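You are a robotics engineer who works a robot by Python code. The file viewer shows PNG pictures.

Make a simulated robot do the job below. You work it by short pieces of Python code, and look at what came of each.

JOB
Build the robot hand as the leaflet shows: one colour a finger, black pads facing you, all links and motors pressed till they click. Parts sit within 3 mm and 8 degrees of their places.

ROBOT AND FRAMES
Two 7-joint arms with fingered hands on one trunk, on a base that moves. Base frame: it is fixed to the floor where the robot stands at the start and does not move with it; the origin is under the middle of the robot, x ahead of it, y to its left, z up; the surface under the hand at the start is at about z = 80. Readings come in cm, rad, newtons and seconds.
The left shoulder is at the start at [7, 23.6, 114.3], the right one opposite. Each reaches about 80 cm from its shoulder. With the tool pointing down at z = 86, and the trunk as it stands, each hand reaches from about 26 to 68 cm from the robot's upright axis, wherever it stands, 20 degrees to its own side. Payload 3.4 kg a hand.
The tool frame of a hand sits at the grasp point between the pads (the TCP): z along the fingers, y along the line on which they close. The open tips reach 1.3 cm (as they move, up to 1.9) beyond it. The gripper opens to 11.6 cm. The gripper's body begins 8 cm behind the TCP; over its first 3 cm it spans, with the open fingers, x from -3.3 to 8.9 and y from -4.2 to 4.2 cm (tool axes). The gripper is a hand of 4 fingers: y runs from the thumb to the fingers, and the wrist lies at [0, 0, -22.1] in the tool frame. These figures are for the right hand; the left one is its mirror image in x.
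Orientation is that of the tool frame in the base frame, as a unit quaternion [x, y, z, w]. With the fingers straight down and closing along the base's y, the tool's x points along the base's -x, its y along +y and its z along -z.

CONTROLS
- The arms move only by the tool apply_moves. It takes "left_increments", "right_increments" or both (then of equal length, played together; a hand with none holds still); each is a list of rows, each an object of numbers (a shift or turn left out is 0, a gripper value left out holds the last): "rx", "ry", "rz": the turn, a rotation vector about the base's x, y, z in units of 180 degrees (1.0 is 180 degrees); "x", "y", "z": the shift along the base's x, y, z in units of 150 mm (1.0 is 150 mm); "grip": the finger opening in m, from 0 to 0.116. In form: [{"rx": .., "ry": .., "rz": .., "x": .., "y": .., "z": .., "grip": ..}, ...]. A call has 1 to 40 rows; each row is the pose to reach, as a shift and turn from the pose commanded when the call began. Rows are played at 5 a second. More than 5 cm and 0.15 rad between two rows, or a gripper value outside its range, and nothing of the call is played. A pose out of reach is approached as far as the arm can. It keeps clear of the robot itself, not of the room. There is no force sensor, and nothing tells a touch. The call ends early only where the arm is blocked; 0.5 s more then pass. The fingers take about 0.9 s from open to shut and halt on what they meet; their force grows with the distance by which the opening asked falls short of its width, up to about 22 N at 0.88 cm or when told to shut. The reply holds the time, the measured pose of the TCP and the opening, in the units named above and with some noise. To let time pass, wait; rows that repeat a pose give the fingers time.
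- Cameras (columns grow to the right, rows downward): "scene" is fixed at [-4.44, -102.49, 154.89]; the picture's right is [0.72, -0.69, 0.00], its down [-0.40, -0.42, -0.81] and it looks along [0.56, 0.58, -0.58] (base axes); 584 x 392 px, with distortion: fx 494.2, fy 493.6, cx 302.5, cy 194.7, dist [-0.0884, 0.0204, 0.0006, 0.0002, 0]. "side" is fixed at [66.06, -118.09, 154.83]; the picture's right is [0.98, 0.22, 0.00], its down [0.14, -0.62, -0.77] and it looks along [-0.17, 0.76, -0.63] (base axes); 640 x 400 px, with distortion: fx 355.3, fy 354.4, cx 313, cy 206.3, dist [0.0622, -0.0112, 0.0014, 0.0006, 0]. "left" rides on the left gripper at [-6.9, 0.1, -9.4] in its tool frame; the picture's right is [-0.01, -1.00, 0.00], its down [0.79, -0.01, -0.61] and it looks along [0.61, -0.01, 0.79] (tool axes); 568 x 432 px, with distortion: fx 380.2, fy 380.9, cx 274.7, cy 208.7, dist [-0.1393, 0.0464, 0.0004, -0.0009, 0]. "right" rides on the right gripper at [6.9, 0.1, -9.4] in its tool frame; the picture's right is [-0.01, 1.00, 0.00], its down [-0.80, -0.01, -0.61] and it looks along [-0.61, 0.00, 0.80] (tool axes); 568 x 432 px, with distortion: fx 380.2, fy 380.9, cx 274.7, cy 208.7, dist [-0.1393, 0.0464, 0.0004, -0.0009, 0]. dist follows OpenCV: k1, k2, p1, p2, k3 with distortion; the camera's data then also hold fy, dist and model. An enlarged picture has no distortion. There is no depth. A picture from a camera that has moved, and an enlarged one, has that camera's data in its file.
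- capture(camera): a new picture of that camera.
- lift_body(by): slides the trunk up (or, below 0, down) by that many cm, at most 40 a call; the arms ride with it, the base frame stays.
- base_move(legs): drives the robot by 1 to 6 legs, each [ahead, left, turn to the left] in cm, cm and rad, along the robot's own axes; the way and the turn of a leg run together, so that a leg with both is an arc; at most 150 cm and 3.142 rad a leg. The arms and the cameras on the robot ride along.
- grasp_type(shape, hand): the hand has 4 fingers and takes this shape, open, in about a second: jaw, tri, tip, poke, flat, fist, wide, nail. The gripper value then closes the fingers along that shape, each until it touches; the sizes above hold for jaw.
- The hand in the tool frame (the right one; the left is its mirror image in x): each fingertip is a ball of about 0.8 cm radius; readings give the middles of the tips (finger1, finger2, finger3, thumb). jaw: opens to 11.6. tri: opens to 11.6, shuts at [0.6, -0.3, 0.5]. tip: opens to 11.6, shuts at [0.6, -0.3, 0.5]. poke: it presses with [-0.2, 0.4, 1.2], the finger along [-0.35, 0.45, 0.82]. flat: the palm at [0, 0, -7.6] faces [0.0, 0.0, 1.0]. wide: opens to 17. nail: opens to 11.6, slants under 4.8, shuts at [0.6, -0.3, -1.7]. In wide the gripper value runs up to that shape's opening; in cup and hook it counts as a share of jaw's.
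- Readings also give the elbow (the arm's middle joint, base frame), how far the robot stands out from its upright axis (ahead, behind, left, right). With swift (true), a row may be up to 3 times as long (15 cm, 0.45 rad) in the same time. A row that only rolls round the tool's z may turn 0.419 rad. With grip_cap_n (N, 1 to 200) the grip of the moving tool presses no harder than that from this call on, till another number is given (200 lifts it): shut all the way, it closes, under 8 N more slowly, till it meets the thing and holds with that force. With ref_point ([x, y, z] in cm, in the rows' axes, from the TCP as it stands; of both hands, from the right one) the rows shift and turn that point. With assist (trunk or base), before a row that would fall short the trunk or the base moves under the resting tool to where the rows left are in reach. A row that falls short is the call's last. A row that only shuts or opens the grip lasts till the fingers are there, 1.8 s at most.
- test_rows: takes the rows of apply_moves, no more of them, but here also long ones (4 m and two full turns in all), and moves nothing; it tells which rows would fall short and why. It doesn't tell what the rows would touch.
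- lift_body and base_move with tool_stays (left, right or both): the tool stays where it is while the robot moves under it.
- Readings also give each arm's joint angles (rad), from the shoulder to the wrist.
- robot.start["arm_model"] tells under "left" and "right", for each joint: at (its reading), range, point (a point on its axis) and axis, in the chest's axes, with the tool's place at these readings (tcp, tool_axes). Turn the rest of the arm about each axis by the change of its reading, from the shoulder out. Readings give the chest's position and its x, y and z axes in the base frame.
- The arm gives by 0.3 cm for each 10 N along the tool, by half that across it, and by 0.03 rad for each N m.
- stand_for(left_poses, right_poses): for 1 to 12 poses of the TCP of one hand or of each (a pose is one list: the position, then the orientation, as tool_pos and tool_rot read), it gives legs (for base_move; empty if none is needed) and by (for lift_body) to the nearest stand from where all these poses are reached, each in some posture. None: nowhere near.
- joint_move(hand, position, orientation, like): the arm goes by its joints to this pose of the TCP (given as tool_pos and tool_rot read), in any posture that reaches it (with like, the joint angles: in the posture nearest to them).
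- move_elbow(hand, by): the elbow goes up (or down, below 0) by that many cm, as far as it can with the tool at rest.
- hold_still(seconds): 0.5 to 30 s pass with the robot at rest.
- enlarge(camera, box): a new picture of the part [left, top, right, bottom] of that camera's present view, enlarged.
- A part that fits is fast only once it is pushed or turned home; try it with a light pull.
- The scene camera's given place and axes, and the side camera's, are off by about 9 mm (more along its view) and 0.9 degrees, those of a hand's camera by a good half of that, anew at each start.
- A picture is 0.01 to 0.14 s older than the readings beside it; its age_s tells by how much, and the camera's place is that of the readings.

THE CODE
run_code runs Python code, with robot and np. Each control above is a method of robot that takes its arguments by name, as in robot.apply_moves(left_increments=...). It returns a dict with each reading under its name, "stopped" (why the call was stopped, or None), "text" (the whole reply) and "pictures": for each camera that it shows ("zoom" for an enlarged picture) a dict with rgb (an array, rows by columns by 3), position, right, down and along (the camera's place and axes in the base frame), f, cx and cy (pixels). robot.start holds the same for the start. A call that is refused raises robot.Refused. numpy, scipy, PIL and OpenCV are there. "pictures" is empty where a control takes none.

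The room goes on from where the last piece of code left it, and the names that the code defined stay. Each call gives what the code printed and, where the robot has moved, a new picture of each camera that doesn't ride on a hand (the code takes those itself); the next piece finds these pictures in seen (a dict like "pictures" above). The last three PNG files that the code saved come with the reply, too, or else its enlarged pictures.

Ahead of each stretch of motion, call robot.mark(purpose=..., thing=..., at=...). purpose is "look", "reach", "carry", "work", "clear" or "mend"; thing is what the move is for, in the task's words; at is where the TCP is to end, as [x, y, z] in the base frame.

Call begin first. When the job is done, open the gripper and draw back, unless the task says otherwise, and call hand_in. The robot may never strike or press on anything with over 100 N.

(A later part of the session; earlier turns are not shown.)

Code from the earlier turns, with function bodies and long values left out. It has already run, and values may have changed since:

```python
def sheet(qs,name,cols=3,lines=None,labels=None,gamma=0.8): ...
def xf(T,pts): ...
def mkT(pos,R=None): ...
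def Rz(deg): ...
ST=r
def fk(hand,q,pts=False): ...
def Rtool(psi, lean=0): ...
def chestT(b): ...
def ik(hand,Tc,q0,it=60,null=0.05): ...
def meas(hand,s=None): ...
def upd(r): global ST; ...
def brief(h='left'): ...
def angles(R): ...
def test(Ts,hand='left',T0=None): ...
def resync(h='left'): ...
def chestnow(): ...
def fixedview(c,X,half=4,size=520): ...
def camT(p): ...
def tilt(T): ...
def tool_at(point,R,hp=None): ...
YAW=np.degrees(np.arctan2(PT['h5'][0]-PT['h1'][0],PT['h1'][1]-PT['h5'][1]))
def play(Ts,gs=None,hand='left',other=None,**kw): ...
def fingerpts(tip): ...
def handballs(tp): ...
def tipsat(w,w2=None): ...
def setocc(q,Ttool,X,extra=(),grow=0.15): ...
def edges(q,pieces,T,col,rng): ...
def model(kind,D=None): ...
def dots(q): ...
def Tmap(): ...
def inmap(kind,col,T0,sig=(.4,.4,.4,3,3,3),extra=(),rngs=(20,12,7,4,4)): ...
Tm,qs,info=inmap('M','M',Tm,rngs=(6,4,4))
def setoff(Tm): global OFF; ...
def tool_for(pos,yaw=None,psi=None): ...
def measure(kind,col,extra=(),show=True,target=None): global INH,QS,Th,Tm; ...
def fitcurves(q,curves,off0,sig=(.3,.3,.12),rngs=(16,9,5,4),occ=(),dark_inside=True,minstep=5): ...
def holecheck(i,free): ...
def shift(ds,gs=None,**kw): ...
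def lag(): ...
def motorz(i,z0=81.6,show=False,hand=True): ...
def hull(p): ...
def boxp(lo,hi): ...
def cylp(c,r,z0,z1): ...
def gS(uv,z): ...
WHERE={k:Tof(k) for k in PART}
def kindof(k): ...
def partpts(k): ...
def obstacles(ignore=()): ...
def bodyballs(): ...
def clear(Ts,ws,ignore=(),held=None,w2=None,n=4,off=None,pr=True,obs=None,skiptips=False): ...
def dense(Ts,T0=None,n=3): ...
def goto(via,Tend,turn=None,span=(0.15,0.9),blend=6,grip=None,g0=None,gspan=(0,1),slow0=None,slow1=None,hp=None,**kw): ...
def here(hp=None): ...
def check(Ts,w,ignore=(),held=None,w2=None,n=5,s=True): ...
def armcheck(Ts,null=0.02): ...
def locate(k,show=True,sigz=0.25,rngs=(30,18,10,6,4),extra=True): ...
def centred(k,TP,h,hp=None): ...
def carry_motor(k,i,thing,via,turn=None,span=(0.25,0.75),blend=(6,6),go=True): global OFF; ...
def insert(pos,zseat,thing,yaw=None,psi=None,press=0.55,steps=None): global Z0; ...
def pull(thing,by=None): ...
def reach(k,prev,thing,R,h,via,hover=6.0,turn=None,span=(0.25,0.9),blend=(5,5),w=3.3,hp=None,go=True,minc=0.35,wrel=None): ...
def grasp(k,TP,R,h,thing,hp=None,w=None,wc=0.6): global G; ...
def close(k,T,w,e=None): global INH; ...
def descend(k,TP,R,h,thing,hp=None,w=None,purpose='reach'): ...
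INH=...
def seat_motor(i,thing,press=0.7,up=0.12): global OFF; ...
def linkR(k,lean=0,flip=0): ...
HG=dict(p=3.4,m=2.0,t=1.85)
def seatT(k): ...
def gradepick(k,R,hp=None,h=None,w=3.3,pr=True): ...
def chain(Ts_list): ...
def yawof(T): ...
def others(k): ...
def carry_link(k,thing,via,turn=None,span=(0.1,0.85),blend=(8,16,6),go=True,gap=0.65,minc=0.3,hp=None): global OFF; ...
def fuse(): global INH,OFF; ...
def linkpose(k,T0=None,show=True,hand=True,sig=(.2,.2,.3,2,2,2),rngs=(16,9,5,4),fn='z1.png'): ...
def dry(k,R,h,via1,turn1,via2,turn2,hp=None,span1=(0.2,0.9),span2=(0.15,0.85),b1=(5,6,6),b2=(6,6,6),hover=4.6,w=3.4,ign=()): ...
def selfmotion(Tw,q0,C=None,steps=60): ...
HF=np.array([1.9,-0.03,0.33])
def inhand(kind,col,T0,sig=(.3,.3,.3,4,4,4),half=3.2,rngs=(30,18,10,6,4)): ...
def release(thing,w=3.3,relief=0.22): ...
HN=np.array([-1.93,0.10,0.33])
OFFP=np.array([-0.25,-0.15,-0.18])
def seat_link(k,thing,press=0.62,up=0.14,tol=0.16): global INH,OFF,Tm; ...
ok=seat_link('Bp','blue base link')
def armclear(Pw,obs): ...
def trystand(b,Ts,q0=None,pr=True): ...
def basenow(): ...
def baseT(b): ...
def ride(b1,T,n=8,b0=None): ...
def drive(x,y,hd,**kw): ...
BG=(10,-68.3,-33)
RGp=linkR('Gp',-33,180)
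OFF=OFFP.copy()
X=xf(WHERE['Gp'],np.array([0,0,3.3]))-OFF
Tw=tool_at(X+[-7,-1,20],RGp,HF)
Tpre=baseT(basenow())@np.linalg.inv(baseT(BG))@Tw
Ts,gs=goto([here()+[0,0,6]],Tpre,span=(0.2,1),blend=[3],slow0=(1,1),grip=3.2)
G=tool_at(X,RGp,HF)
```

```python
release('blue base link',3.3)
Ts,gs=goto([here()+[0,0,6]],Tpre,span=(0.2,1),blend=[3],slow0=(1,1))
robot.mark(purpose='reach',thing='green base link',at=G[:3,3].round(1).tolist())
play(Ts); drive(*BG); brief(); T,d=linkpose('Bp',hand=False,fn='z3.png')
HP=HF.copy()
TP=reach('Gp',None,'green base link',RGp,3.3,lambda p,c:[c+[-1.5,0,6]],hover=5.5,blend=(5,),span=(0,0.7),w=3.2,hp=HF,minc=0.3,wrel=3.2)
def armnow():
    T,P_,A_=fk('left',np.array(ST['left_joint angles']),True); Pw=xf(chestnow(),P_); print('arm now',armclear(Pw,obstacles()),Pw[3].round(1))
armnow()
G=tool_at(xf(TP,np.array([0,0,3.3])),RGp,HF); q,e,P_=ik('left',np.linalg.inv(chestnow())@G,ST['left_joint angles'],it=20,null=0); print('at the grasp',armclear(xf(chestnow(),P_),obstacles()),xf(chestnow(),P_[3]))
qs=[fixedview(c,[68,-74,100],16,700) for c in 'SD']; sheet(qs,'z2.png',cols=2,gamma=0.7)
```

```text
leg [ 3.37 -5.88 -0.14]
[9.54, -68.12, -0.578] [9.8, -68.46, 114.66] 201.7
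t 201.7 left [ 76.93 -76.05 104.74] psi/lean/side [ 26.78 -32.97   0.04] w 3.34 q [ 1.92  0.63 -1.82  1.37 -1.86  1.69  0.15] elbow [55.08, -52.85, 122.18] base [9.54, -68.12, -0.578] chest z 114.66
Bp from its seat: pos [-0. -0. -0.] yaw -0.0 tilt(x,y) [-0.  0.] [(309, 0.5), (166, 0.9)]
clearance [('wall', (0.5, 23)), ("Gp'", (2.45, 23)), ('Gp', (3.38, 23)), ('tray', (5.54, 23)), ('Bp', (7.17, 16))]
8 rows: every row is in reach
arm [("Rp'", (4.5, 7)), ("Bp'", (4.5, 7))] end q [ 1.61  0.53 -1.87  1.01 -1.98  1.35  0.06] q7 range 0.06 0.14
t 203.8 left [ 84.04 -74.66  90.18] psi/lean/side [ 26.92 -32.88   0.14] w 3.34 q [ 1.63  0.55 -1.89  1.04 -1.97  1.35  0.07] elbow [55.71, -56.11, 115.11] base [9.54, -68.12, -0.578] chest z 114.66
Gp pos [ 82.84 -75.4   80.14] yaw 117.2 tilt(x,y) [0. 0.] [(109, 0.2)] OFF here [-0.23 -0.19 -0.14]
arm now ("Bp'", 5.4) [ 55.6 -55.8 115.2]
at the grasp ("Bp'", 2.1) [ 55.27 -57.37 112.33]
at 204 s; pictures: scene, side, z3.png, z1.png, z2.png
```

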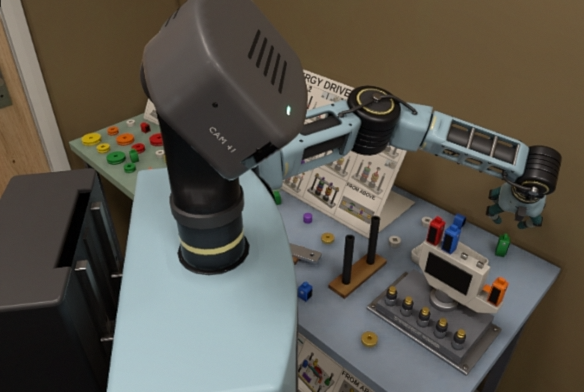

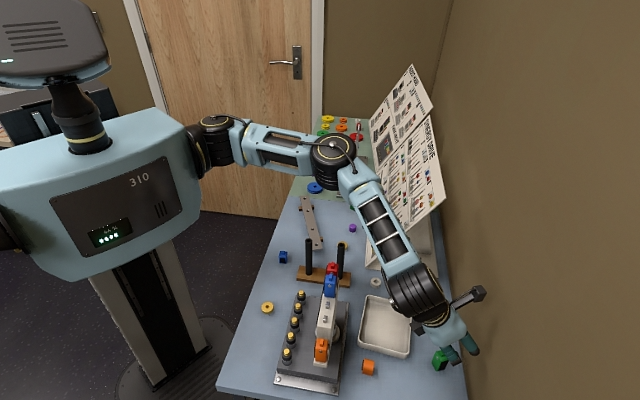

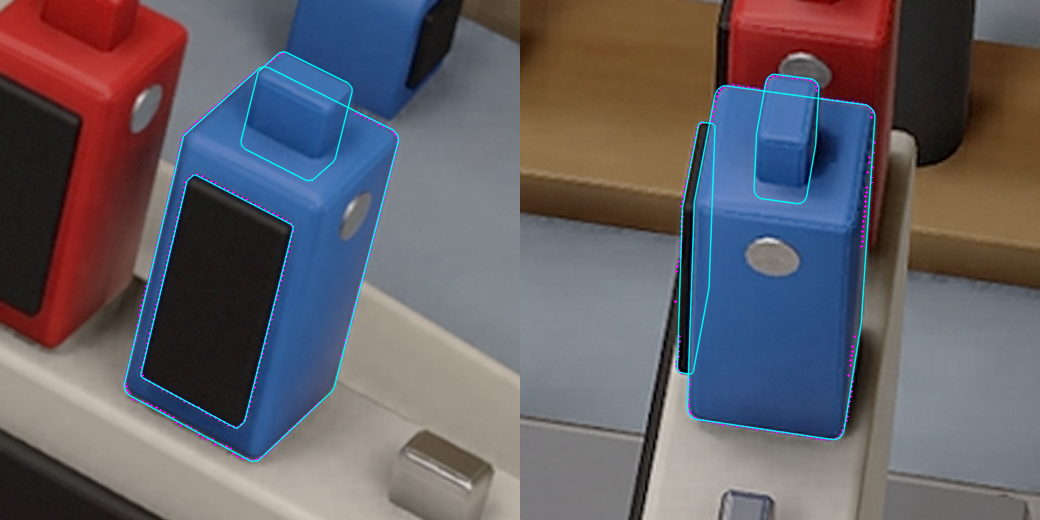

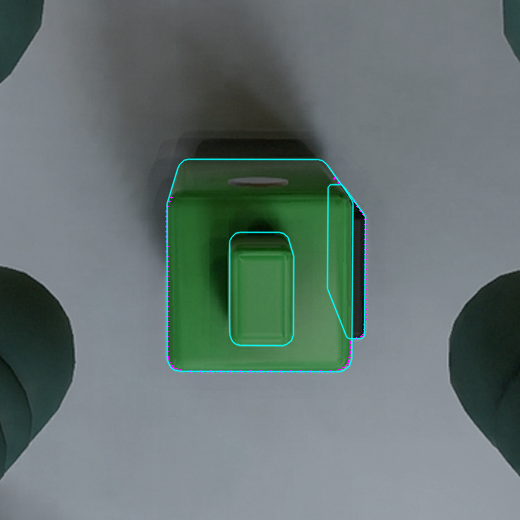

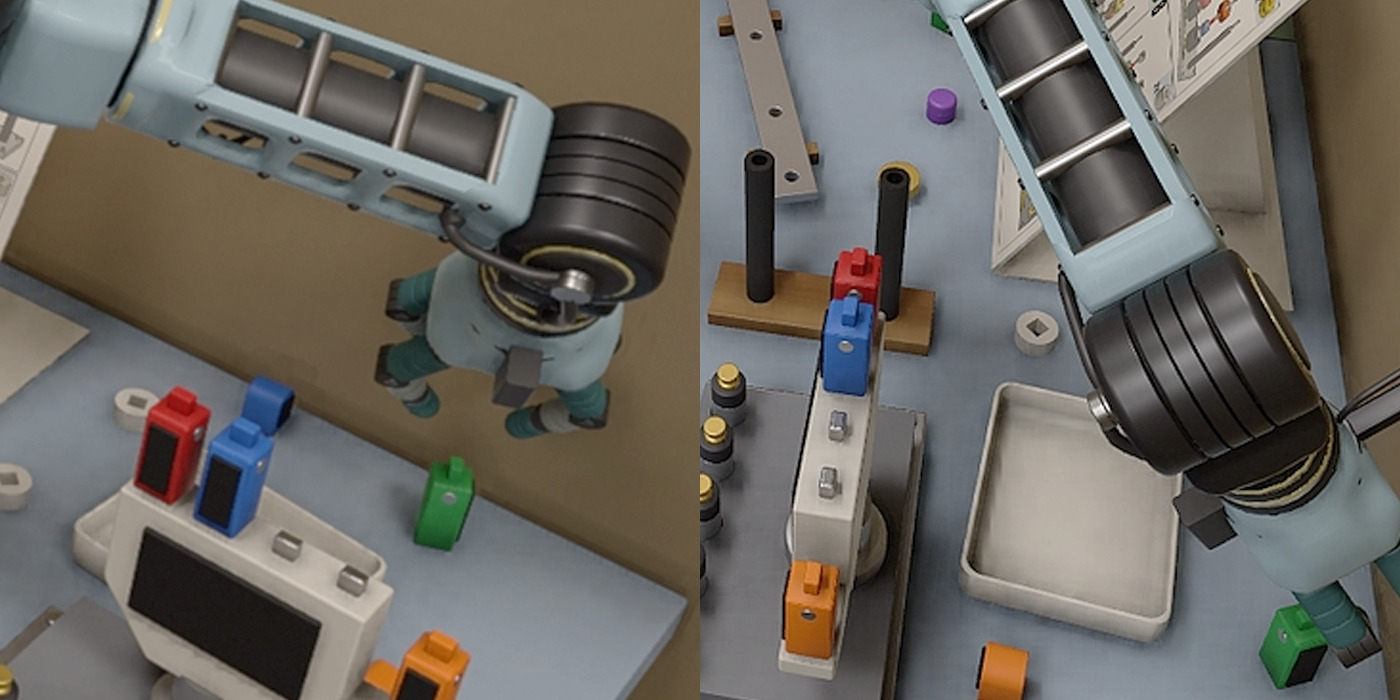

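```python
ok=grasp('Gp',TP,Rtool(yawof(TP)-90,-33),3.3,'green base link'); brief(); armnow()
qs=[fixedview(c,[82.6,-75.6,84],6,600) for c in 'SD']; sheet(qs,'z3.png',cols=2,gamma=0.7)
if ok: carry_link('Gp','green base link',lambda p,c:[p+[-1.5,0,21],c+[0,0,4]],turn=-114,span=(0.12,0.85),blend=(12,3),go=False)
```

```text
clearance [('wall', (0.43, 11)), ('tray', (2.16, 14)), ('table', (2.44, 14)), ('Bt', (6.81, 14))]
off centre (tool) [-0.02  0.05 -0.05] [(112, 0.2)] pos [ 82.9  -75.57  80.15] yaw 117.3 tilt(x,y) [0. 0.]
held pos [ 82.79 -75.57  80.05] yaw 117.1 tilt(x,y) [ 1.5 -0.1] [(65, 0.2)] w 1.02 [[-1.89, 0.58, 0.07], [1.87, 1.75, 0.54], [1.91, -1.56, 0.47], [-1.76, -0.59, 0.25]]
t 207.2 left [ 84.2  -74.99  84.7 ] psi/lean/side [ 27.36 -33.1   -0.16] w 1.02 q [ 1.52  0.49 -1.9   0.95 -2.    1.26  0.11] elbow [55.38, -56.97, 112.66] base [9.54, -68.12, -0.578] chest z 114.66
arm now ("Bp'", 2.1) [ 55.3 -57.2 112.4]
clearance [('Bp', (0.62, 62)), ('peg3', (0.74, 62)), ("Bp'", (0.88, 58)), ('wall', (0.96, 0)), ('peg4', (1.45, 62))]
23 rows: every row is in reach
arm [("Rp'", (1.7, 0)), ("Bp'", (1.8, 0))] end q [ 1.6   1.26 -1.42  2.09 -1.4   1.14 -1.68] q7 range -1.79 0.09
at 207 s; pictures: scene, side, z1.png, z2.png, z3.png
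```

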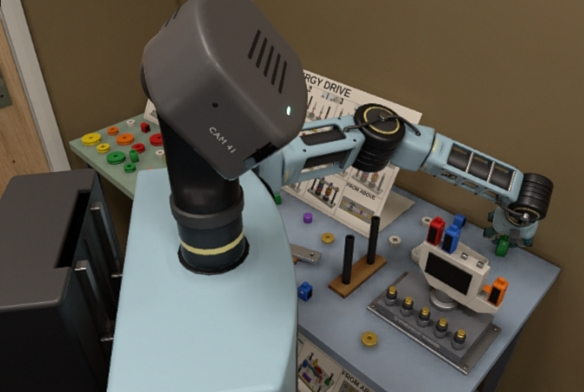

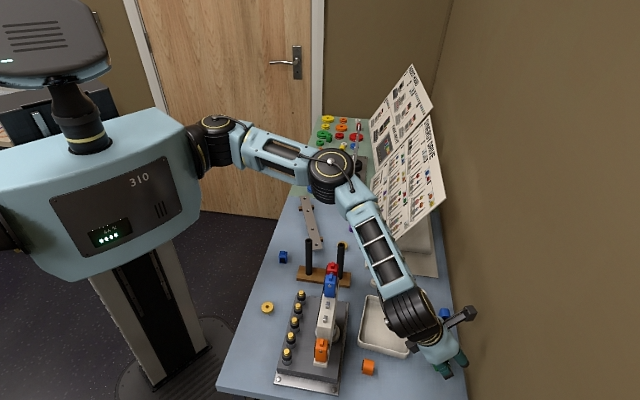

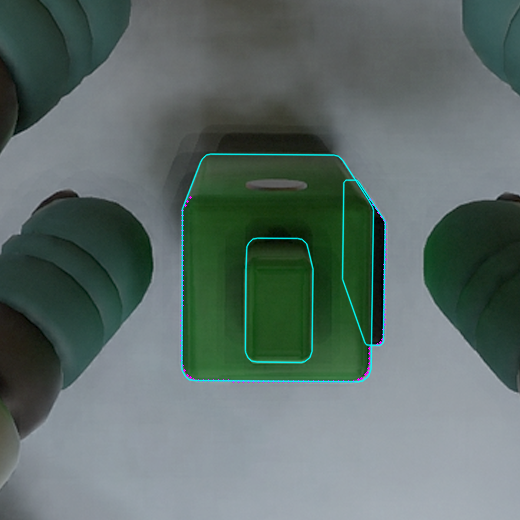

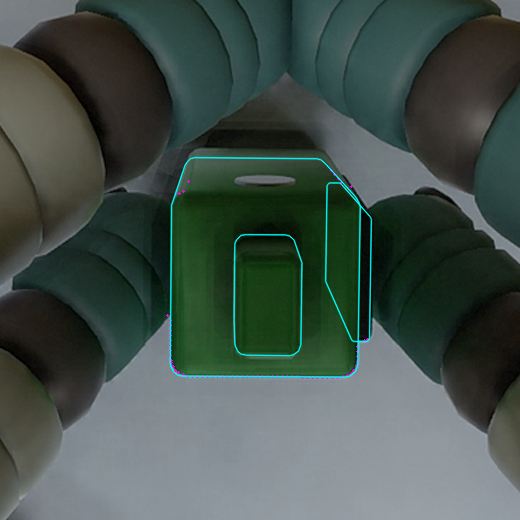

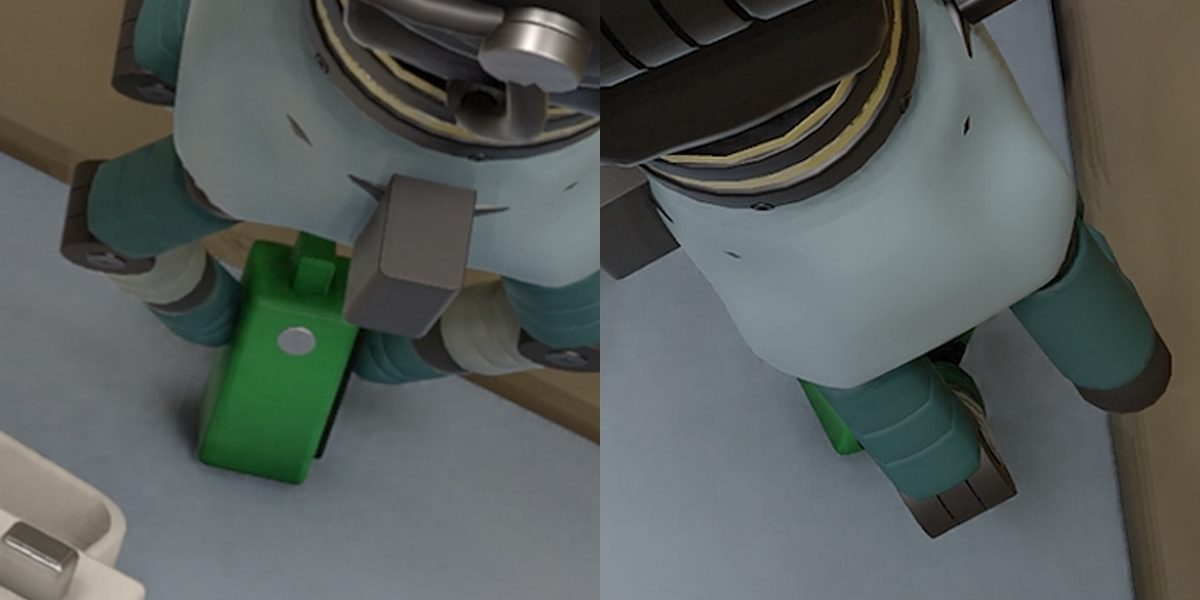

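```python
def carry_link(k,thing,via,turn=None,span=(0.1,0.85),blend=(8,16,6),go=True,gap=0.6,minc=0.3,hp=None,g=None):
    global OFF
    hp=HP if hp is None else hp
    OFF=OFFP.copy(); S=seatT(k); H=tool_for(S[:3,3]+[0,0,0.85+gap],yaw=YAW); c=xf(H,hp)
    Ts,gs=goto(via(here(hp),c),H,turn=turn,span=span,blend=list(blend),slow0=(1,0.9),slow1=(1.5,1.0),hp=hp,grip=g)
    D=dense(Ts); a=clear(D[6:],1.9,[k],held=(k,INH),w2=0,n=5); ok=test(Ts); armcheck(Ts)
    if go and ok and a[0][1][0]>minc:
        robot.mark(purpose='carry',thing=thing,at=(H[:3,3]-[0,0,0.85+gap]).round(1).tolist())
        play(Ts,gs); WHERE[k]=None; brief(); measure(k[1],k[0],extra=others(k),target=S[:3,3]); return True
carry_link('Gp','green base link',lambda p,c:[p+[-1.5,0,21],c+[0,-0.2,4.5]],turn=-114,span=(0.12,0.85),blend=(12,3),g=0.2)
```

```text
clearance [('Bp', (0.49, 62)), ('peg3', (0.61, 62)), ("Bp'", (0.89, 62)), ('wall', (0.96, 0)), ('peg4', (1.42, 59))]
23 rows: every row is in reach
arm [("Rp'", (1.7, 0)), ("Bp'", (1.8, 0))] end q [ 1.6   1.26 -1.42  2.1  -1.4   1.14 -1.68] q7 range -1.78 0.09
t 212.3 left [ 59.14 -78.68 101.82] psi/lean/side [-86.87 -33.44  -0.85] w 1.03 q [ 1.81  1.26 -1.64  2.1  -1.35  1.09 -1.68] elbow [51.18, -36.6, 117.03] base [9.54, -68.12, -0.578] chest z 114.66
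hand pos [ 59.11 -77.32  96.89] yaw 2.9 tilt(x,y) [0.1 2. ] [(70, 0.4)] | map pos [ 58.91 -77.55  97.14] yaw 3.2 tilt(x,y) [0.9 0.6] [(155, 0.4), (94, 0.6)] | OFF [-0.19 -0.25  0.25] | in tool [2.81 0.1  1.66]
error to target [ 0.04 -0.25  1.63]
at 214 s; pictures: scene, side, z1.png
```

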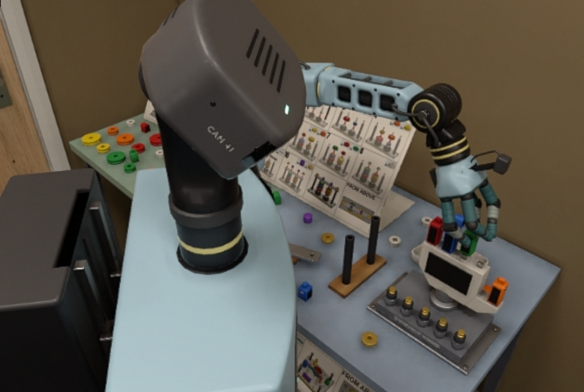

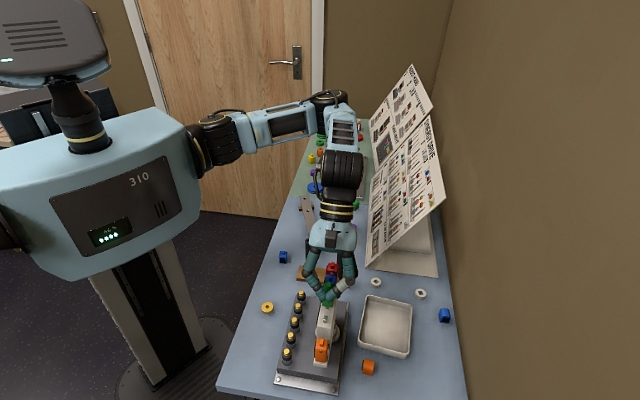

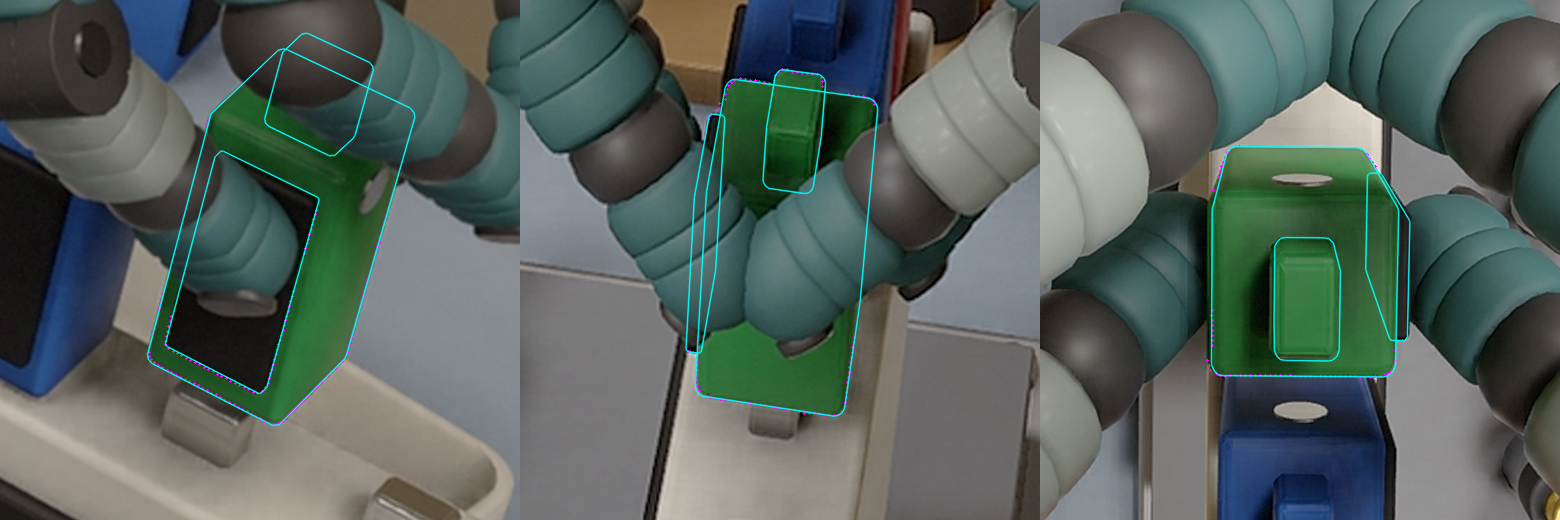

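```python
# take the held pose from the fixed cameras, whose view is the better one here
INH=np.linalg.inv(meas('left'))@mkT(Tm[:3,3]-OFFP,Tm[:3,:3]); OFF=OFFP.copy()
ok=seat_link('Gp','green base link',up=0.08); print(ok)
```

```text
Gp from its seat: pos [ 0.05 -0.05  1.22] yaw 0.1 tilt(x,y) [-0.3  0.1] [(160, 0.3), (90, 0.6)]
pressed: lag [-0.09 -0.11  0.58] w 1.04
Gp from its seat: pos [ 0.01 -0.    0.01] yaw -0.1 tilt(x,y) [-0.3 -0. ] [(101, 0.2), (88, 0.5)]
pulled: lag [ 0.02 -0.06 -0.24] hand rose -0.12
Gp from its seat: pos [ 0.01 -0.    0.01] yaw -0.1 tilt(x,y) [-0.2 -0. ] [(109, 0.2), (88, 0.5)]
True
at 221 s; pictures: scene, side, z1.png
```

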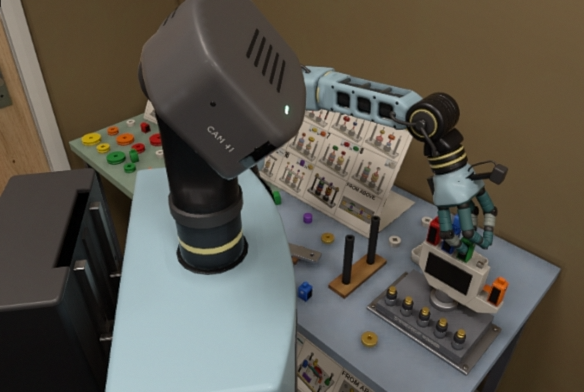

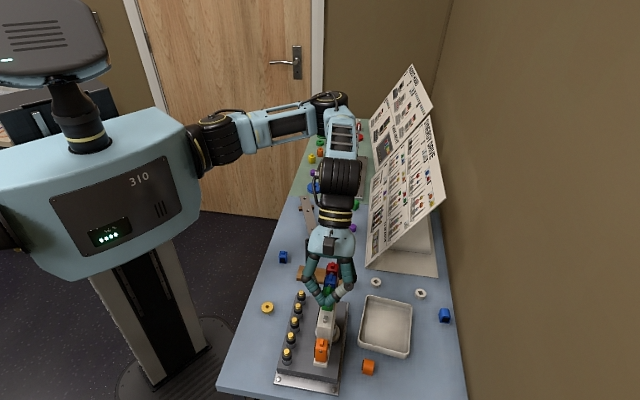

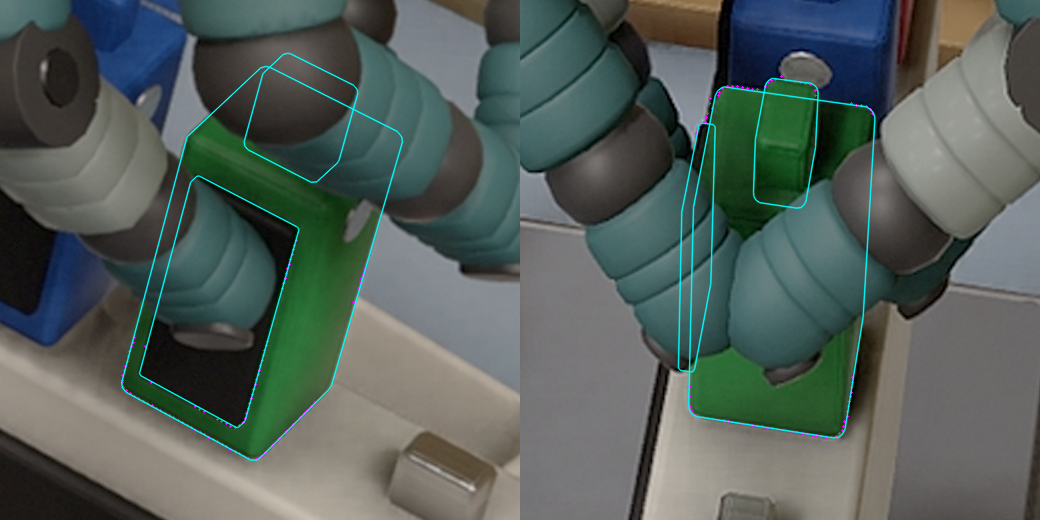

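```python
HP=HN.copy(); OFF=OFFP.copy()
def gradeplace(k,R,hp,h=None,w=3.4):
    h=h or HG[k[1]]; Tp=tool_at(xf(seatT(k),np.array([-0.09,0,h-0.2])),R,hp); obs=obstacles([k]); z=np.zeros(3)
    return Tp,clear([Tp],1.9,w2=0,obs=obs,off=z,pr=False,n=2)+clear([mkT(Tp[:3,3]+[0,0,d],Tp[:3,:3]) for d in (0.2,1.5,3,5)],w,obs=obs,off=z,pr=False,n=2)
Wsave=dict(WHERE); WHERE['Yp']=seatT('Yp')
for k in ('Om','Rm','Bm','Gm','Ym'):
    for l in (0,10,20,30,38):
        G,a=gradepick(k,linkR(k,l),HN,w=3.4); Tp,b=gradeplace(k,Rtool(90+YAW,l),HN)
        print(k,l,[(n,v[0]) for n,v in a],'wrist',xf(G,np.array([0,0,-22.1])).round(0),'| place',[(n,v[0]) for n,v in b],xf(Tp,np.array([0,0,-22.1])).round(0))
    WHERE[k]=seatT(k)
WHERE.update(Wsave)
```

```text
Om 0 [('Ym', -0.77), ("Ym'", -0.19), ("Ym'", -0.29)] wrist [ 41.   0. 104.] | place [("Op'", 0.59), ('Op', 0.93), ('Op', 1.13), ("Op'", 1.34)] [ 59. -86. 119.]
Om 10 [('Ym', -0.73), ("Ym'", -0.07), ("Ym'", 0.19)] wrist [ 41.   4. 104.] | place [("Op'", 0.59), ('Op', 0.93), ('Op', 1.13), ("Op'", 1.34)] [ 59. -83. 119.]
Om 20 [('Ym', -0.51), ("Ym'", 0.04), ("Ym'", 0.52)] wrist [ 40.   8. 104.] | place [("Op'", 0.59), ('Op', 0.94), ('Op', 1.14), ("Op'", 1.34)] [ 59. -79. 118.]
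Om 30 [('Ym', 0.1), ("Ym'", 0.19), ("Ym'", 0.83)] wrist [ 40.  11. 102.] | place [("Op'", 0.59), ("Bp'", 0.77), ("Gp'", 0.96), ("Bp'", 0.97)] [ 59. -75. 117.]
Om 38 [("Ym'", 0.34), ('Ym', 0.55), ("Ym'", 1.11)] wrist [ 40.  14. 101.] | place [("Bp'", -0.65), ("Rp'", -0.29), ("Bp'", -0.45), ("Rp'", -0.09)] [ 59. -72. 115.]
Rm 0 [('Ym', 0.78), ('pu1', 0.91), ('Ym', 1.04)] wrist [ 45.  -7. 104.] | place [("Bp'", -0.0), ("Rp'", 0.58), ('Gp', 1.11), ('Bp', 1.11)] [ 59. -73. 124.]
Rm 10 [("Ym'", 0.62), ('Ym', 0.63), ("Ym'", 0.62)] wrist [ 44.  -3. 104.] | place [("Rp'", 0.58), ("Bp'", 0.66), ('Rp', 1.12), ('Bp', 1.22)] [ 59. -69. 124.]
Rm 20 [("Ym'", 0.15), ('Ym', 0.32), ("Ym'", 0.44)] wrist [ 43.   1. 104.] | place [("Rp'", 0.58), ('Rp', 0.93), ('Rp', 1.13), ('Bp', 1.21)] [ 58. -65. 124.]
Rm 30 [("Ym'", -0.11), ('Ym', 0.03), ("Ym'", 0.02)] wrist [ 43.   4. 102.] | place [("Rp'", 0.58), ('Rp', 0.94), ('Rp', 1.13), ('Bp', 1.2)] [ 58. -62. 122.]
Rm 38 [("Ym'", -0.35), ('Ym', -0.18), ("Ym'", -0.24)] wrist [ 42.   7. 101.] | place [("Rp'", 0.58), ('Rp', 0.94), ('Rp', 1.14), ('Bp', 1.19)] [ 58. -59. 121.]
Bm 0 [('wood', 0.33), ('table', 1.13), ('wood', 0.47)] wrist [ 44. -55. 104.] | place [("Gp'", -0.01), ("Bp'", 0.57), ('Bp', 1.11), ('Gp', 1.12)] [ 59. -76. 124.]
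Bm 10 [('wood', 0.5), ('table', 1.13), ('wood', 0.59)] wrist [ 41. -55. 104.] | place [("Bp'", 0.57), ("Gp'", 0.66), ('Bp', 1.12), ('Rm', 1.14)] [ 59. -72. 124.]
Bm 20 [('table', 1.14), ('wood', 1.14), ('table', 1.14)] wrist [ 37. -56. 104.] | place [("Bp'", 0.57), ('Rm', 0.8), ('Rm', 1.06), ('Bp', 1.12)] [ 58. -68. 124.]
Bm 30 [('table', 1.14), ('wood', 1.75), ('table', 1.14)] wrist [ 33. -56. 102.] | place [("Bp'", 0.57), ('Rm', 0.72), ('Rm', 0.99), ('Bp', 1.13)] [ 58. -65. 122.]
Bm 38 [('table', 1.15), ('wood', 2.2), ('table', 1.15)] wrist [ 30. -56. 101.] | place [("Bp'", 0.57), ('Rm', 0.6), ('Rm', 0.93), ('Bp', 1.14)] [ 58. -62. 121.]
Gm 0 [('gb', -0.32), ('gs', -0.32), ('gb', -0.32)] wrist [ 40.  15. 104.] | place [("Yp'", -0.0), ("Gp'", 0.58), ('Gp', 1.12), ('Yp', 1.13)] [ 59. -79. 124.]
Gm 10 [('gs', 0.17), ('gb', 0.35), ('gb', 0.35)] wrist [ 44.  14. 104.] | place [("Gp'", 0.58), ("Yp'", 0.67), ('Gp', 1.12), ('Bm', 1.14)] [ 59. -75. 124.]
Gm 20 [('gs', 0.16), ('rs', 0.53), ('gs', 0.49)] wrist [ 48.  13. 104.] | place [("Gp'", 0.58), ('Bm', 0.8), ('Bm', 1.06), ('Gp', 1.12)] [ 59. -71. 124.]
Gm 30 [('gs', 0.15), ('rs', 0.49), ('gs', 0.53)] wrist [ 52.  12. 102.] | place [("Gp'", 0.58), ('Bm', 0.71), ('Bm', 0.98), ('Gp', 1.13)] [ 58. -68. 122.]
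Gm 38 [('gs', 0.14), ('rs', 0.46), ('gs', 0.53)] wrist [ 54.  11. 101.] | place [("Gp'", 0.58), ('Bm', 0.6), ('Bm', 0.93), ('Gp', 1.14)] [ 58. -65. 121.]
Ym 0 [('table', 1.13), ('gs', 5.37), ('table', 1.13)] wrist [ 38.  -2. 104.] | place [("Yp'", 0.59), ('Yp', 0.93), ('Yp', 1.13), ('Gm', 1.2)] [ 59. -82. 124.]
Ym 10 [('table', 1.13), ('pu1', 4.75), ('table', 1.13)] wrist [ 40.  -5. 104.] | place [("Yp'", 0.59), ('Gm', 0.92), ('Yp', 1.13), ('Gm', 1.15)] [ 59. -78. 124.]
Ym 20 [('table', 1.14), ('pu1', 4.03), ('table', 1.14)] wrist [ 43.  -8. 104.] | place [("Yp'", 0.59), ('Gm', 0.8), ('Gm', 1.07), ('Yp', 1.14)] [ 59. -75. 124.]
Ym 30 [('table', 1.14), ('pu1', 3.37), ('table', 1.14)] wrist [ 45. -11. 102.] | place [("Yp'", 0.59), ('Gm', 0.72), ('Gm', 0.99), ('Yp', 1.14)] [ 59. -71. 122.]
Ym 38 [('table', 1.15), ('pu1', 2.9), ('table', 1.15)] wrist [ 47. -13. 101.] | place [("Yp'", 0.59), ('Gm', 0.61), ('Gm', 0.94), ('Yp', 1.15)] [ 58. -68. 121.]
at 221 s; pictures: none, as the robot has not moved
```

```python
HG['m']=2.2; B0=(10,-54.5,-23)
Wsave=dict(WHERE); q0=[1.3,2.0,-1.7,1.2,-1.4,1.4,0]; q1=[1.7,0.4,-1.6,1.4,-1.4,1.5,0]
for k,l,f,hp in (('Yp',15,0,HN),('Rm',8,0,HN),('Bm',-18,180,HF),('Gm',-15,180,HF),('Ym',-20,180,HF),('Om',0,0,HN),('Om',6,0,HN),('Om',10,0,HN)):
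    if k=='Om': WHERE[k]=Wsave[k]
    G,a=gradepick(k,linkR(k,l,f),hp,w=3.3); Tp,b=gradeplace(k,Rtool(90+YAW+f,l),hp,w=3.3)
    print(k,l,[(n,v[0]) for n,v in a],'| place',[(n,v[0]) for n,v in b])
    print('    ',trystand([*B0,0],[G],q0=q0 if k!='Bm' else [1.5,0.9,-1.7,2.3,-1.6,1.4,0],pr=False)[0],'\n    ',trystand([*B0,0],[mkT(Tp[:3,3]+[0,0,4],Tp[:3,:3])],q0=q1,pr=False)[0])
    WHERE[k]=seatT(k)
WHERE.update(Wsave)
```

```text
Yp 15 [('pu1', 1.28), ('hub3', 1.49), ('pu1', 1.72)] | place [('Gp', 0.81), ("Gp'", 1.43), ('Gp', 1.1), ("Gp'", 1.58)]
     (np.float64(0.0), 35.8, ('rod2', 5.3), [17.0, -10.0, 119.0], [1.29, 2.38, -1.78, 2.01, -1.28, 1.02, 0.33]) 
     (np.float64(0.0), 53.8, ("Rp'", 14.6), [49.0, -48.0, 121.0], [1.8, 0.04, -1.6, 0.96, -1.32, 1.43, 1.38])
Rm 8 [('Ym', 0.71), ("Ym'", 0.73), ('Ym', 0.79)] | place [("Rp'", 0.58), ("Bp'", 0.73), ("Bp'", 1.27), ("Rp'", 1.28)]
     (np.float64(0.0), 38.4, ('rod2', 6.1), [18.0, -10.0, 119.0], [1.25, 2.36, -1.81, 1.9, -1.33, 1.06, 0.0]) 
     (np.float64(0.0), 49.8, ('Rp', 19.2), [51.0, -41.0, 124.0], [1.92, 0.29, -1.63, 1.27, -1.24, 1.57, 1.44])
Bm -18 [('wood', 1.21), ('table', 1.33), ('wood', 1.21)] | place [("Bp'", 0.2), ('Rm', 0.55), ('Rm', 1.06), ("Bp'", 1.26)]
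     (np.float64(0.0), 25.5, ('tube1', 6.9), [52.0, -30.0, 112.0], [1.49, 0.71, -1.93, 2.44, -2.16, 1.57, 0.76]) 
     (np.float64(0.0), 49.0, ("Rm'", 15.7), [52.0, -40.0, 121.0], [1.79, 0.33, -1.46, 1.33, -1.38, 1.49, -1.66])
Gm -15 [('gs', 0.23), ('rs', 0.53), ('gb', 0.87)] | place [("Gp'", 0.19), ('Bm', 0.56), ('Bm', 1.06), ("Gp'", 1.25)]
     (np.float64(0.0), 54.3, ('rod1', 9.3), [28.0, -8.0, 116.0], [1.25, 1.96, -1.95, 0.92, -1.25, 1.28, 0.62]) 
     (np.float64(0.0), 52.2, ("Rm'", 14.6), [50.0, -45.0, 121.0], [1.81, 0.15, -1.48, 1.1, -1.38, 1.53, -1.71])
Ym -20 [("Om'", 0.42), ('Om', 0.64), ("Om'", 0.58)] | place [("Yp'", 0.2), ('Gm', 0.49), ('Gm', 1.06), ("Yp'", 1.24)]
     (np.float64(0.0), 34.3, ('rod2', 7.5), [20.0, -10.0, 124.0], [0.97, 2.37, -1.76, 2.08, -1.74, 1.1, 0.89]) 
     (np.float64(0.0), 52.9, ('Rm', 13.9), [50.0, -46.0, 121.0], [1.79, 0.1, -1.45, 1.04, -1.4, 1.45, -1.73])
Om 0 [('table', 1.33), ('Yt', 3.74), ('table', 1.33)] | place [("Op'", 0.59), ('Op', 1.13), ("Op'", 1.29), ('Op', 1.33)]
     (np.float64(0.0), 40.4, ('rod1', 8.4), [17.0, -10.0, 120.0], [1.21, 2.41, -1.84, 1.8, -1.4, 1.02, -0.16]) 
     (np.float64(10.18), 57.9, ("Rm'", 9.0), [42.0, -57.0, 119.0], [1.75, -0.4, -1.67, 0.12, -1.36, 1.68, 1.09])
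Om 6 [('table', 1.33), ('Yt', 3.55), ('table', 1.33)] | place [("Op'", 0.59), ('Op', 1.13), ('Ym', 1.21), ("Op'", 1.29)]
     (np.float64(0.0), 42.4, ('rod1', 8.7), [17.0, -10.0, 119.0], [1.27, 2.4, -1.86, 1.7, -1.28, 1.09, -0.29]) 
     (np.float64(11.74), 57.8, ("Rm'", 9.0), [42.0, -57.0, 118.0], [1.74, -0.4, -1.62, 0.03, -1.37, 1.62, 1.03])
Om 10 [('table', 1.33), ('Yt', 3.38), ('table', 1.33)] | place [("Op'", 0.59), ('Ym', 0.65), ("Ym'", 0.7), ('Ym', 0.85)]
     (np.float64(0.0), 43.7, ('rod1', 9.3), [17.0, -10.0, 118.0], [1.31, 2.38, -1.87, 1.63, -1.21, 1.15, -0.37]) 
     (np.float64(0.54), 57.9, ("Rm'", 9.1), [42.0, -57.0, 119.0], [1.75, -0.39, -1.6, 0.29, -1.36, 1.54, 1.13])
at 221 s; pictures: none, as the robot has not moved
```

```python
def tipsat(w,w2=None):
    w2=w if w2 is None else w2
    if HP[0]>0: w,w2=w2,w
    return [[-1.92,w/2+.8,.4],[1.9,w2/2+.8,.4],[1.9,-w2/2-.8,.4],[-1.92,-w/2-.8,.4]]
HP=HF.copy(); p=here(); Tpre=tool_at(p+[-3,5,9],Rtool(-87+35,-15))
Ts,gs=goto([p+[0,0,6.5]],Tpre,span=(0.3,1),blend=[3],slow0=(1,1))
ok=check(Ts,3.4,['Gp']); clear(dense(Ts),3.4,obs={n:v for n,v in obstacles().items() if n[:2]=='Gp'},n=1); a=clear(ride(B0,Tpre),3.4); print(ride(B0,Tpre)[-1][:3,3])
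if ok and a[0][1][0]>2:
    release('green base link',3.4)
    robot.mark(purpose='reach',thing='yellow base link',at=[47.3,-12.2,84.1])
    play(Ts); drive(*B0); brief(); T,d=linkpose('Gp',hand=False,fn='z3.png')
    HP=HN.copy()
    TP=reach('Yp',None,'yellow base link',linkR('Yp',15),3.3,lambda p,c:[[54,-33,104],c+[0,0,9]],hover=5.0,turn=160,blend=(10,7),span=(0,0.85),w=3.4,minc=0.3,go=False)
```

```text
clearance [('Bp', (0.76, 2)), ("Bp'", (1.45, 0)), ('peg2', (1.91, 0)), ('peg3', (1.91, 0)), ('peg4', (1.91, 0))]
10 rows: every row is in reach
arm [("Rp'", (12.4, 0)), ("Bp'", (12.8, 0))] end q [ 1.99  1.12 -1.51  2.09 -1.35  1.65 -0.89] q7 range -1.69 -0.89
clearance [('Gp', (0.5, 0))]
clearance [("Bp'", (5.97, 1)), ("Rp'", (5.98, 2)), ("Gp'", (5.98, 0)), ('Bp', (6.9, 1))]
[ 57.67 -51.27 108.85]
leg [-6.01 12.25  0.18]
[9.88, -54.17, -0.398] [10.17, -54.66, 114.59] 228.5
t 228.5 left [ 57.53 -51.2  108.79] psi/lean/side [-41.76 -14.97  -0.2 ] w 3.42 q [ 2.08  1.12 -1.6   2.1  -1.32  1.62 -0.9 ] elbow [46.5, -18.71, 121.55] base [9.88, -54.17, -0.398] chest z 114.59
Gp from its seat: pos [-0.  0. -0.] yaw -0.1 tilt(x,y) [-0.2 -0. ] [(329, 0.6), (159, 0.8)]
clearance [("Yp'", (1.94, 80)), ('rod3', (2.51, 70)), ('Yp', (2.87, 80)), ('rod4', (3.19, 59)), ('hub2', (3.63, 80))]
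27 rows: every row is in reach
arm [('rod1', (9.8, 26)), ('rod2', (9.8, 26))] end q [ 1.32  2.45 -1.64  2.05 -1.25  1.18  0.36] q7 range -0.91 0.52
at 229 s; pictures: scene, side, z3.png
```

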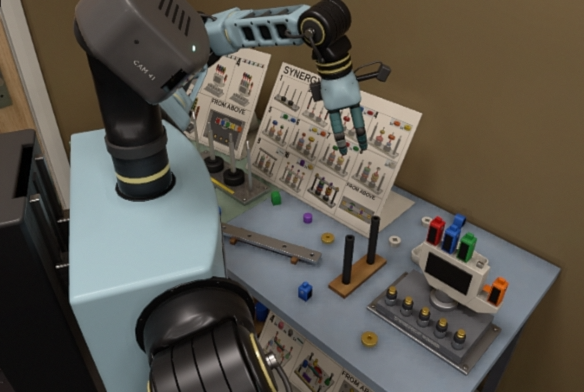

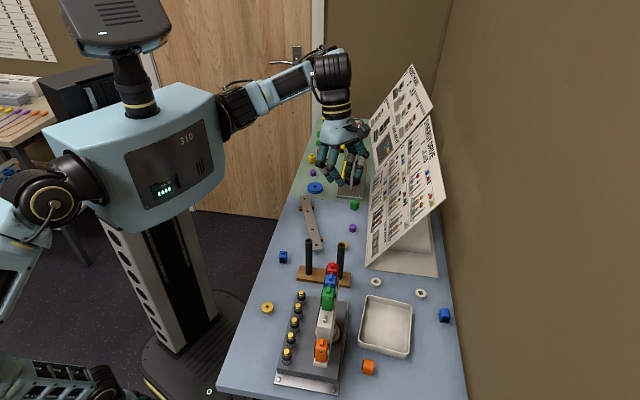

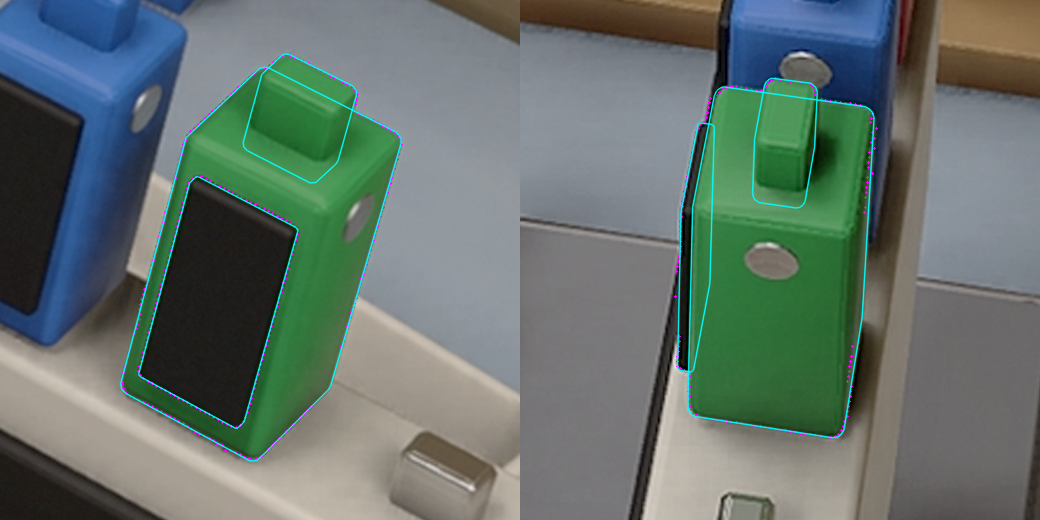

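```python
def reach(k,prev,thing,R,h,via,hover=5.0,turn=None,span=(0.25,0.9),blend=(5,5),w=3.4,hp=None,go=True,minc=0.3):
    hp=HP if hp is None else hp
    X=xf(WHERE[k],np.array([0,0,h]))-OFF; Hv=tool_at(X+[0,0,hover],R,hp)
    Ts,gs=goto(via(here(hp),X+[0,0,hover]),Hv,turn=turn,span=span,blend=list(blend),slow0=(1,1) if prev else None,hp=hp)
    D=dense(Ts); a=clear(D,w,[prev[0]] if prev else [],n=5); b=[(0,(1,0))]
    if prev: b=clear(D,w,obs={n:v for n,v in obstacles().items() if n[:2]==prev[0]},n=1)
    ok=test(Ts); armcheck(Ts)
    if go and ok and a[0][1][0]>minc and b[0][1][0]>0.15:
        if prev: release(prev[1],w)
        robot.mark(purpose='reach',thing=thing,at=(Hv[:3,3]-[0,0,hover]).round(1).tolist())
        play(Ts); brief(); return locate(k)
def near(k,TP): return TP is not None and np.abs(WHERE[k][:3,3]-TP[:3,3]).max()<0.8
TP=reach('Yp',None,'yellow base link',linkR('Yp',15),3.3,lambda p,c:[[54,-33,104],c+[0,0,9]],turn=160,blend=(10,7),span=(0,0.85))
if near('Yp',TP) and grasp('Yp',TP,Rtool(yawof(TP)+90,15),3.3,'yellow base link',wc=0.3):
    carry_link('Yp','yellow base link',lambda p,c:[p+[0,0,18],[55,-42,105],c+[-5,-0.3,4.5],c+[0,-0.2,3.5]],turn=-24,span=(0.15,0.8),blend=(8,14,6,2),go=False)
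```

```text
clearance [("Yp'", (1.94, 80)), ('rod3', (2.57, 70)), ('Yp', (2.87, 80)), ('rod4', (3.17, 64)), ('hub2', (3.63, 80))]
27 rows: every row is in reach
arm [('rod1', (9.8, 26)), ('rod2', (9.8, 26))] end q [ 1.32  2.45 -1.64  2.05 -1.24  1.18  0.36] q7 range -0.91 0.51
t 235.2 left [ 47.59 -11.7   89.21] psi/lean/side [116.4   15.19   0.05] w 3.42 q [ 1.69  2.48 -1.72  2.05 -1.45  1.44  0.41] elbow [14.69, -10.13, 111.78] base [9.88, -54.17, -0.398] chest z 114.54
Yp pos [ 46.59 -10.23  80.19] yaw 26.2 tilt(x,y) [-0. -0.] [(199, 0.4)] OFF here [-0.11 -0.21 -0.19]
clearance [('pu1', (1.18, 11)), ('hub3', (1.46, 11)), ('dplate', (1.73, 11)), ('hub2', (1.83, 11))]
off centre (tool) [-0.   -0.09  0.18] [(210, 0.3)] pos [ 46.59 -10.22  80.08] yaw 26.4 tilt(x,y) [-0. -0.]
held pos [ 46.58 -10.24  80.09] yaw 26.2 tilt(x,y) [0.  0.2] [(162, 0.4)] w 1.5 [[-1.95, 1.78, 0.48], [1.88, 0.85, 0.32], [1.84, -0.93, 0.32], [-1.94, -1.64, 0.56]]
clearance [('peg4', (0.61, 74)), ('Gp', (0.88, 74)), ("Gp'", (1.36, 74)), ('peg3', (1.51, 74)), ('palm', (1.54, 74))]
27 rows: every row is in reach
arm [('rod2', (5.6, 0)), ('rod3', (7.5, 0))] end q [ 1.73  0.03 -1.55  0.97 -1.41  1.44  1.4 ] q7 range 0.38 1.67
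at 238 s; pictures: scene, side, z1.png, z2.png
```

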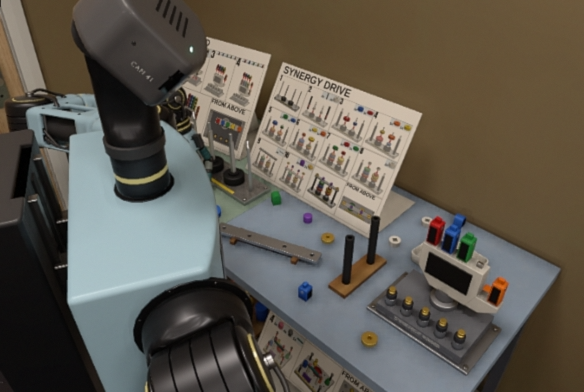

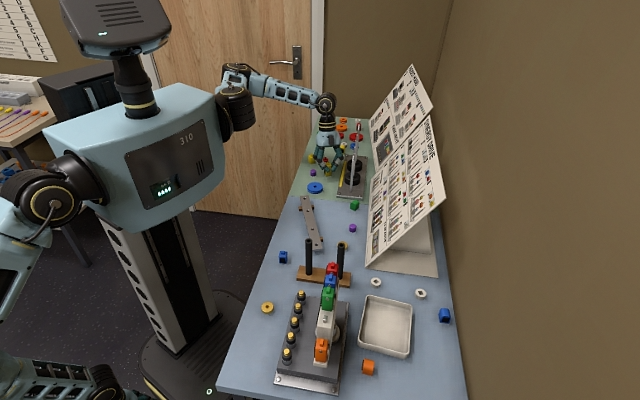

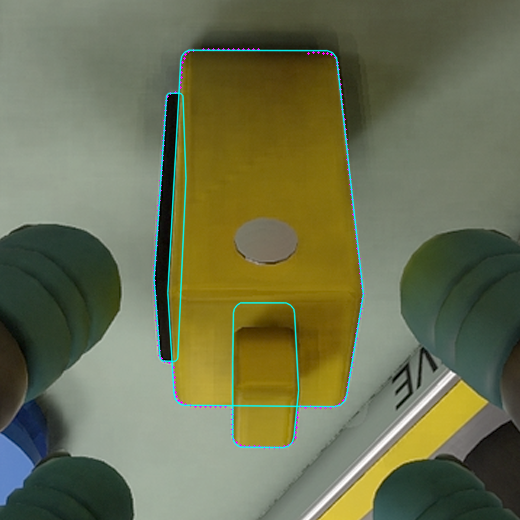

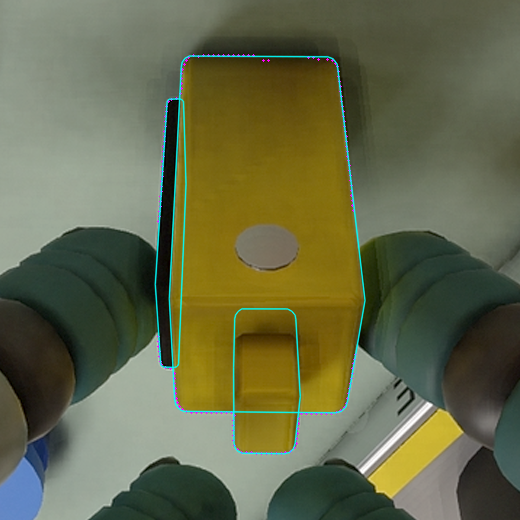

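```python
import inspect
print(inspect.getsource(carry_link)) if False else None
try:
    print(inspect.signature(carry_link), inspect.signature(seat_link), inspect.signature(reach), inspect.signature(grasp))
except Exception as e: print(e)
carry_link('Yp','yellow base link',lambda p,c:[p+[0,0,18],[55,-42,105],c+[-5,-0.3,4.5],c+[0,-0.2,3.5]],turn=-24,span=(0.15,0.8),blend=(8,14,6,2),g=0.0)
```

```text
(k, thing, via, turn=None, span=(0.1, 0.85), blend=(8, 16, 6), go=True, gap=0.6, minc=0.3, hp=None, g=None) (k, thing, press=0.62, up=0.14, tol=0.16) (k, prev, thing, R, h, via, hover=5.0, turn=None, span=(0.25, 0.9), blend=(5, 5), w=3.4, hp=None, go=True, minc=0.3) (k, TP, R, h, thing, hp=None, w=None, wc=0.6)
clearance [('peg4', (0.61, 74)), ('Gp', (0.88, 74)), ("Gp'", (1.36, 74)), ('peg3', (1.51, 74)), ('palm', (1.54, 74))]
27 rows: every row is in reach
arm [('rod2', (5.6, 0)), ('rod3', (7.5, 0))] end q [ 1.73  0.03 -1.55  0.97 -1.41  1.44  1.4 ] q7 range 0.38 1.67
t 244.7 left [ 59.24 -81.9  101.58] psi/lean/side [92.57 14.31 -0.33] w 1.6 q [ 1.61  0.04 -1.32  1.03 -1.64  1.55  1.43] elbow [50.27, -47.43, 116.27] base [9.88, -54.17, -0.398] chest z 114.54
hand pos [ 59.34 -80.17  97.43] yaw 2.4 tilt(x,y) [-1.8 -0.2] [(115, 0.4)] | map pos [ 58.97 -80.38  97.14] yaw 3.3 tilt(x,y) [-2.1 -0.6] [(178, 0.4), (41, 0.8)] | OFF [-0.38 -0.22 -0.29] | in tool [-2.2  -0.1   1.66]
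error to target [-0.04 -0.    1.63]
at 245 s; pictures: scene, side, z1.png
```

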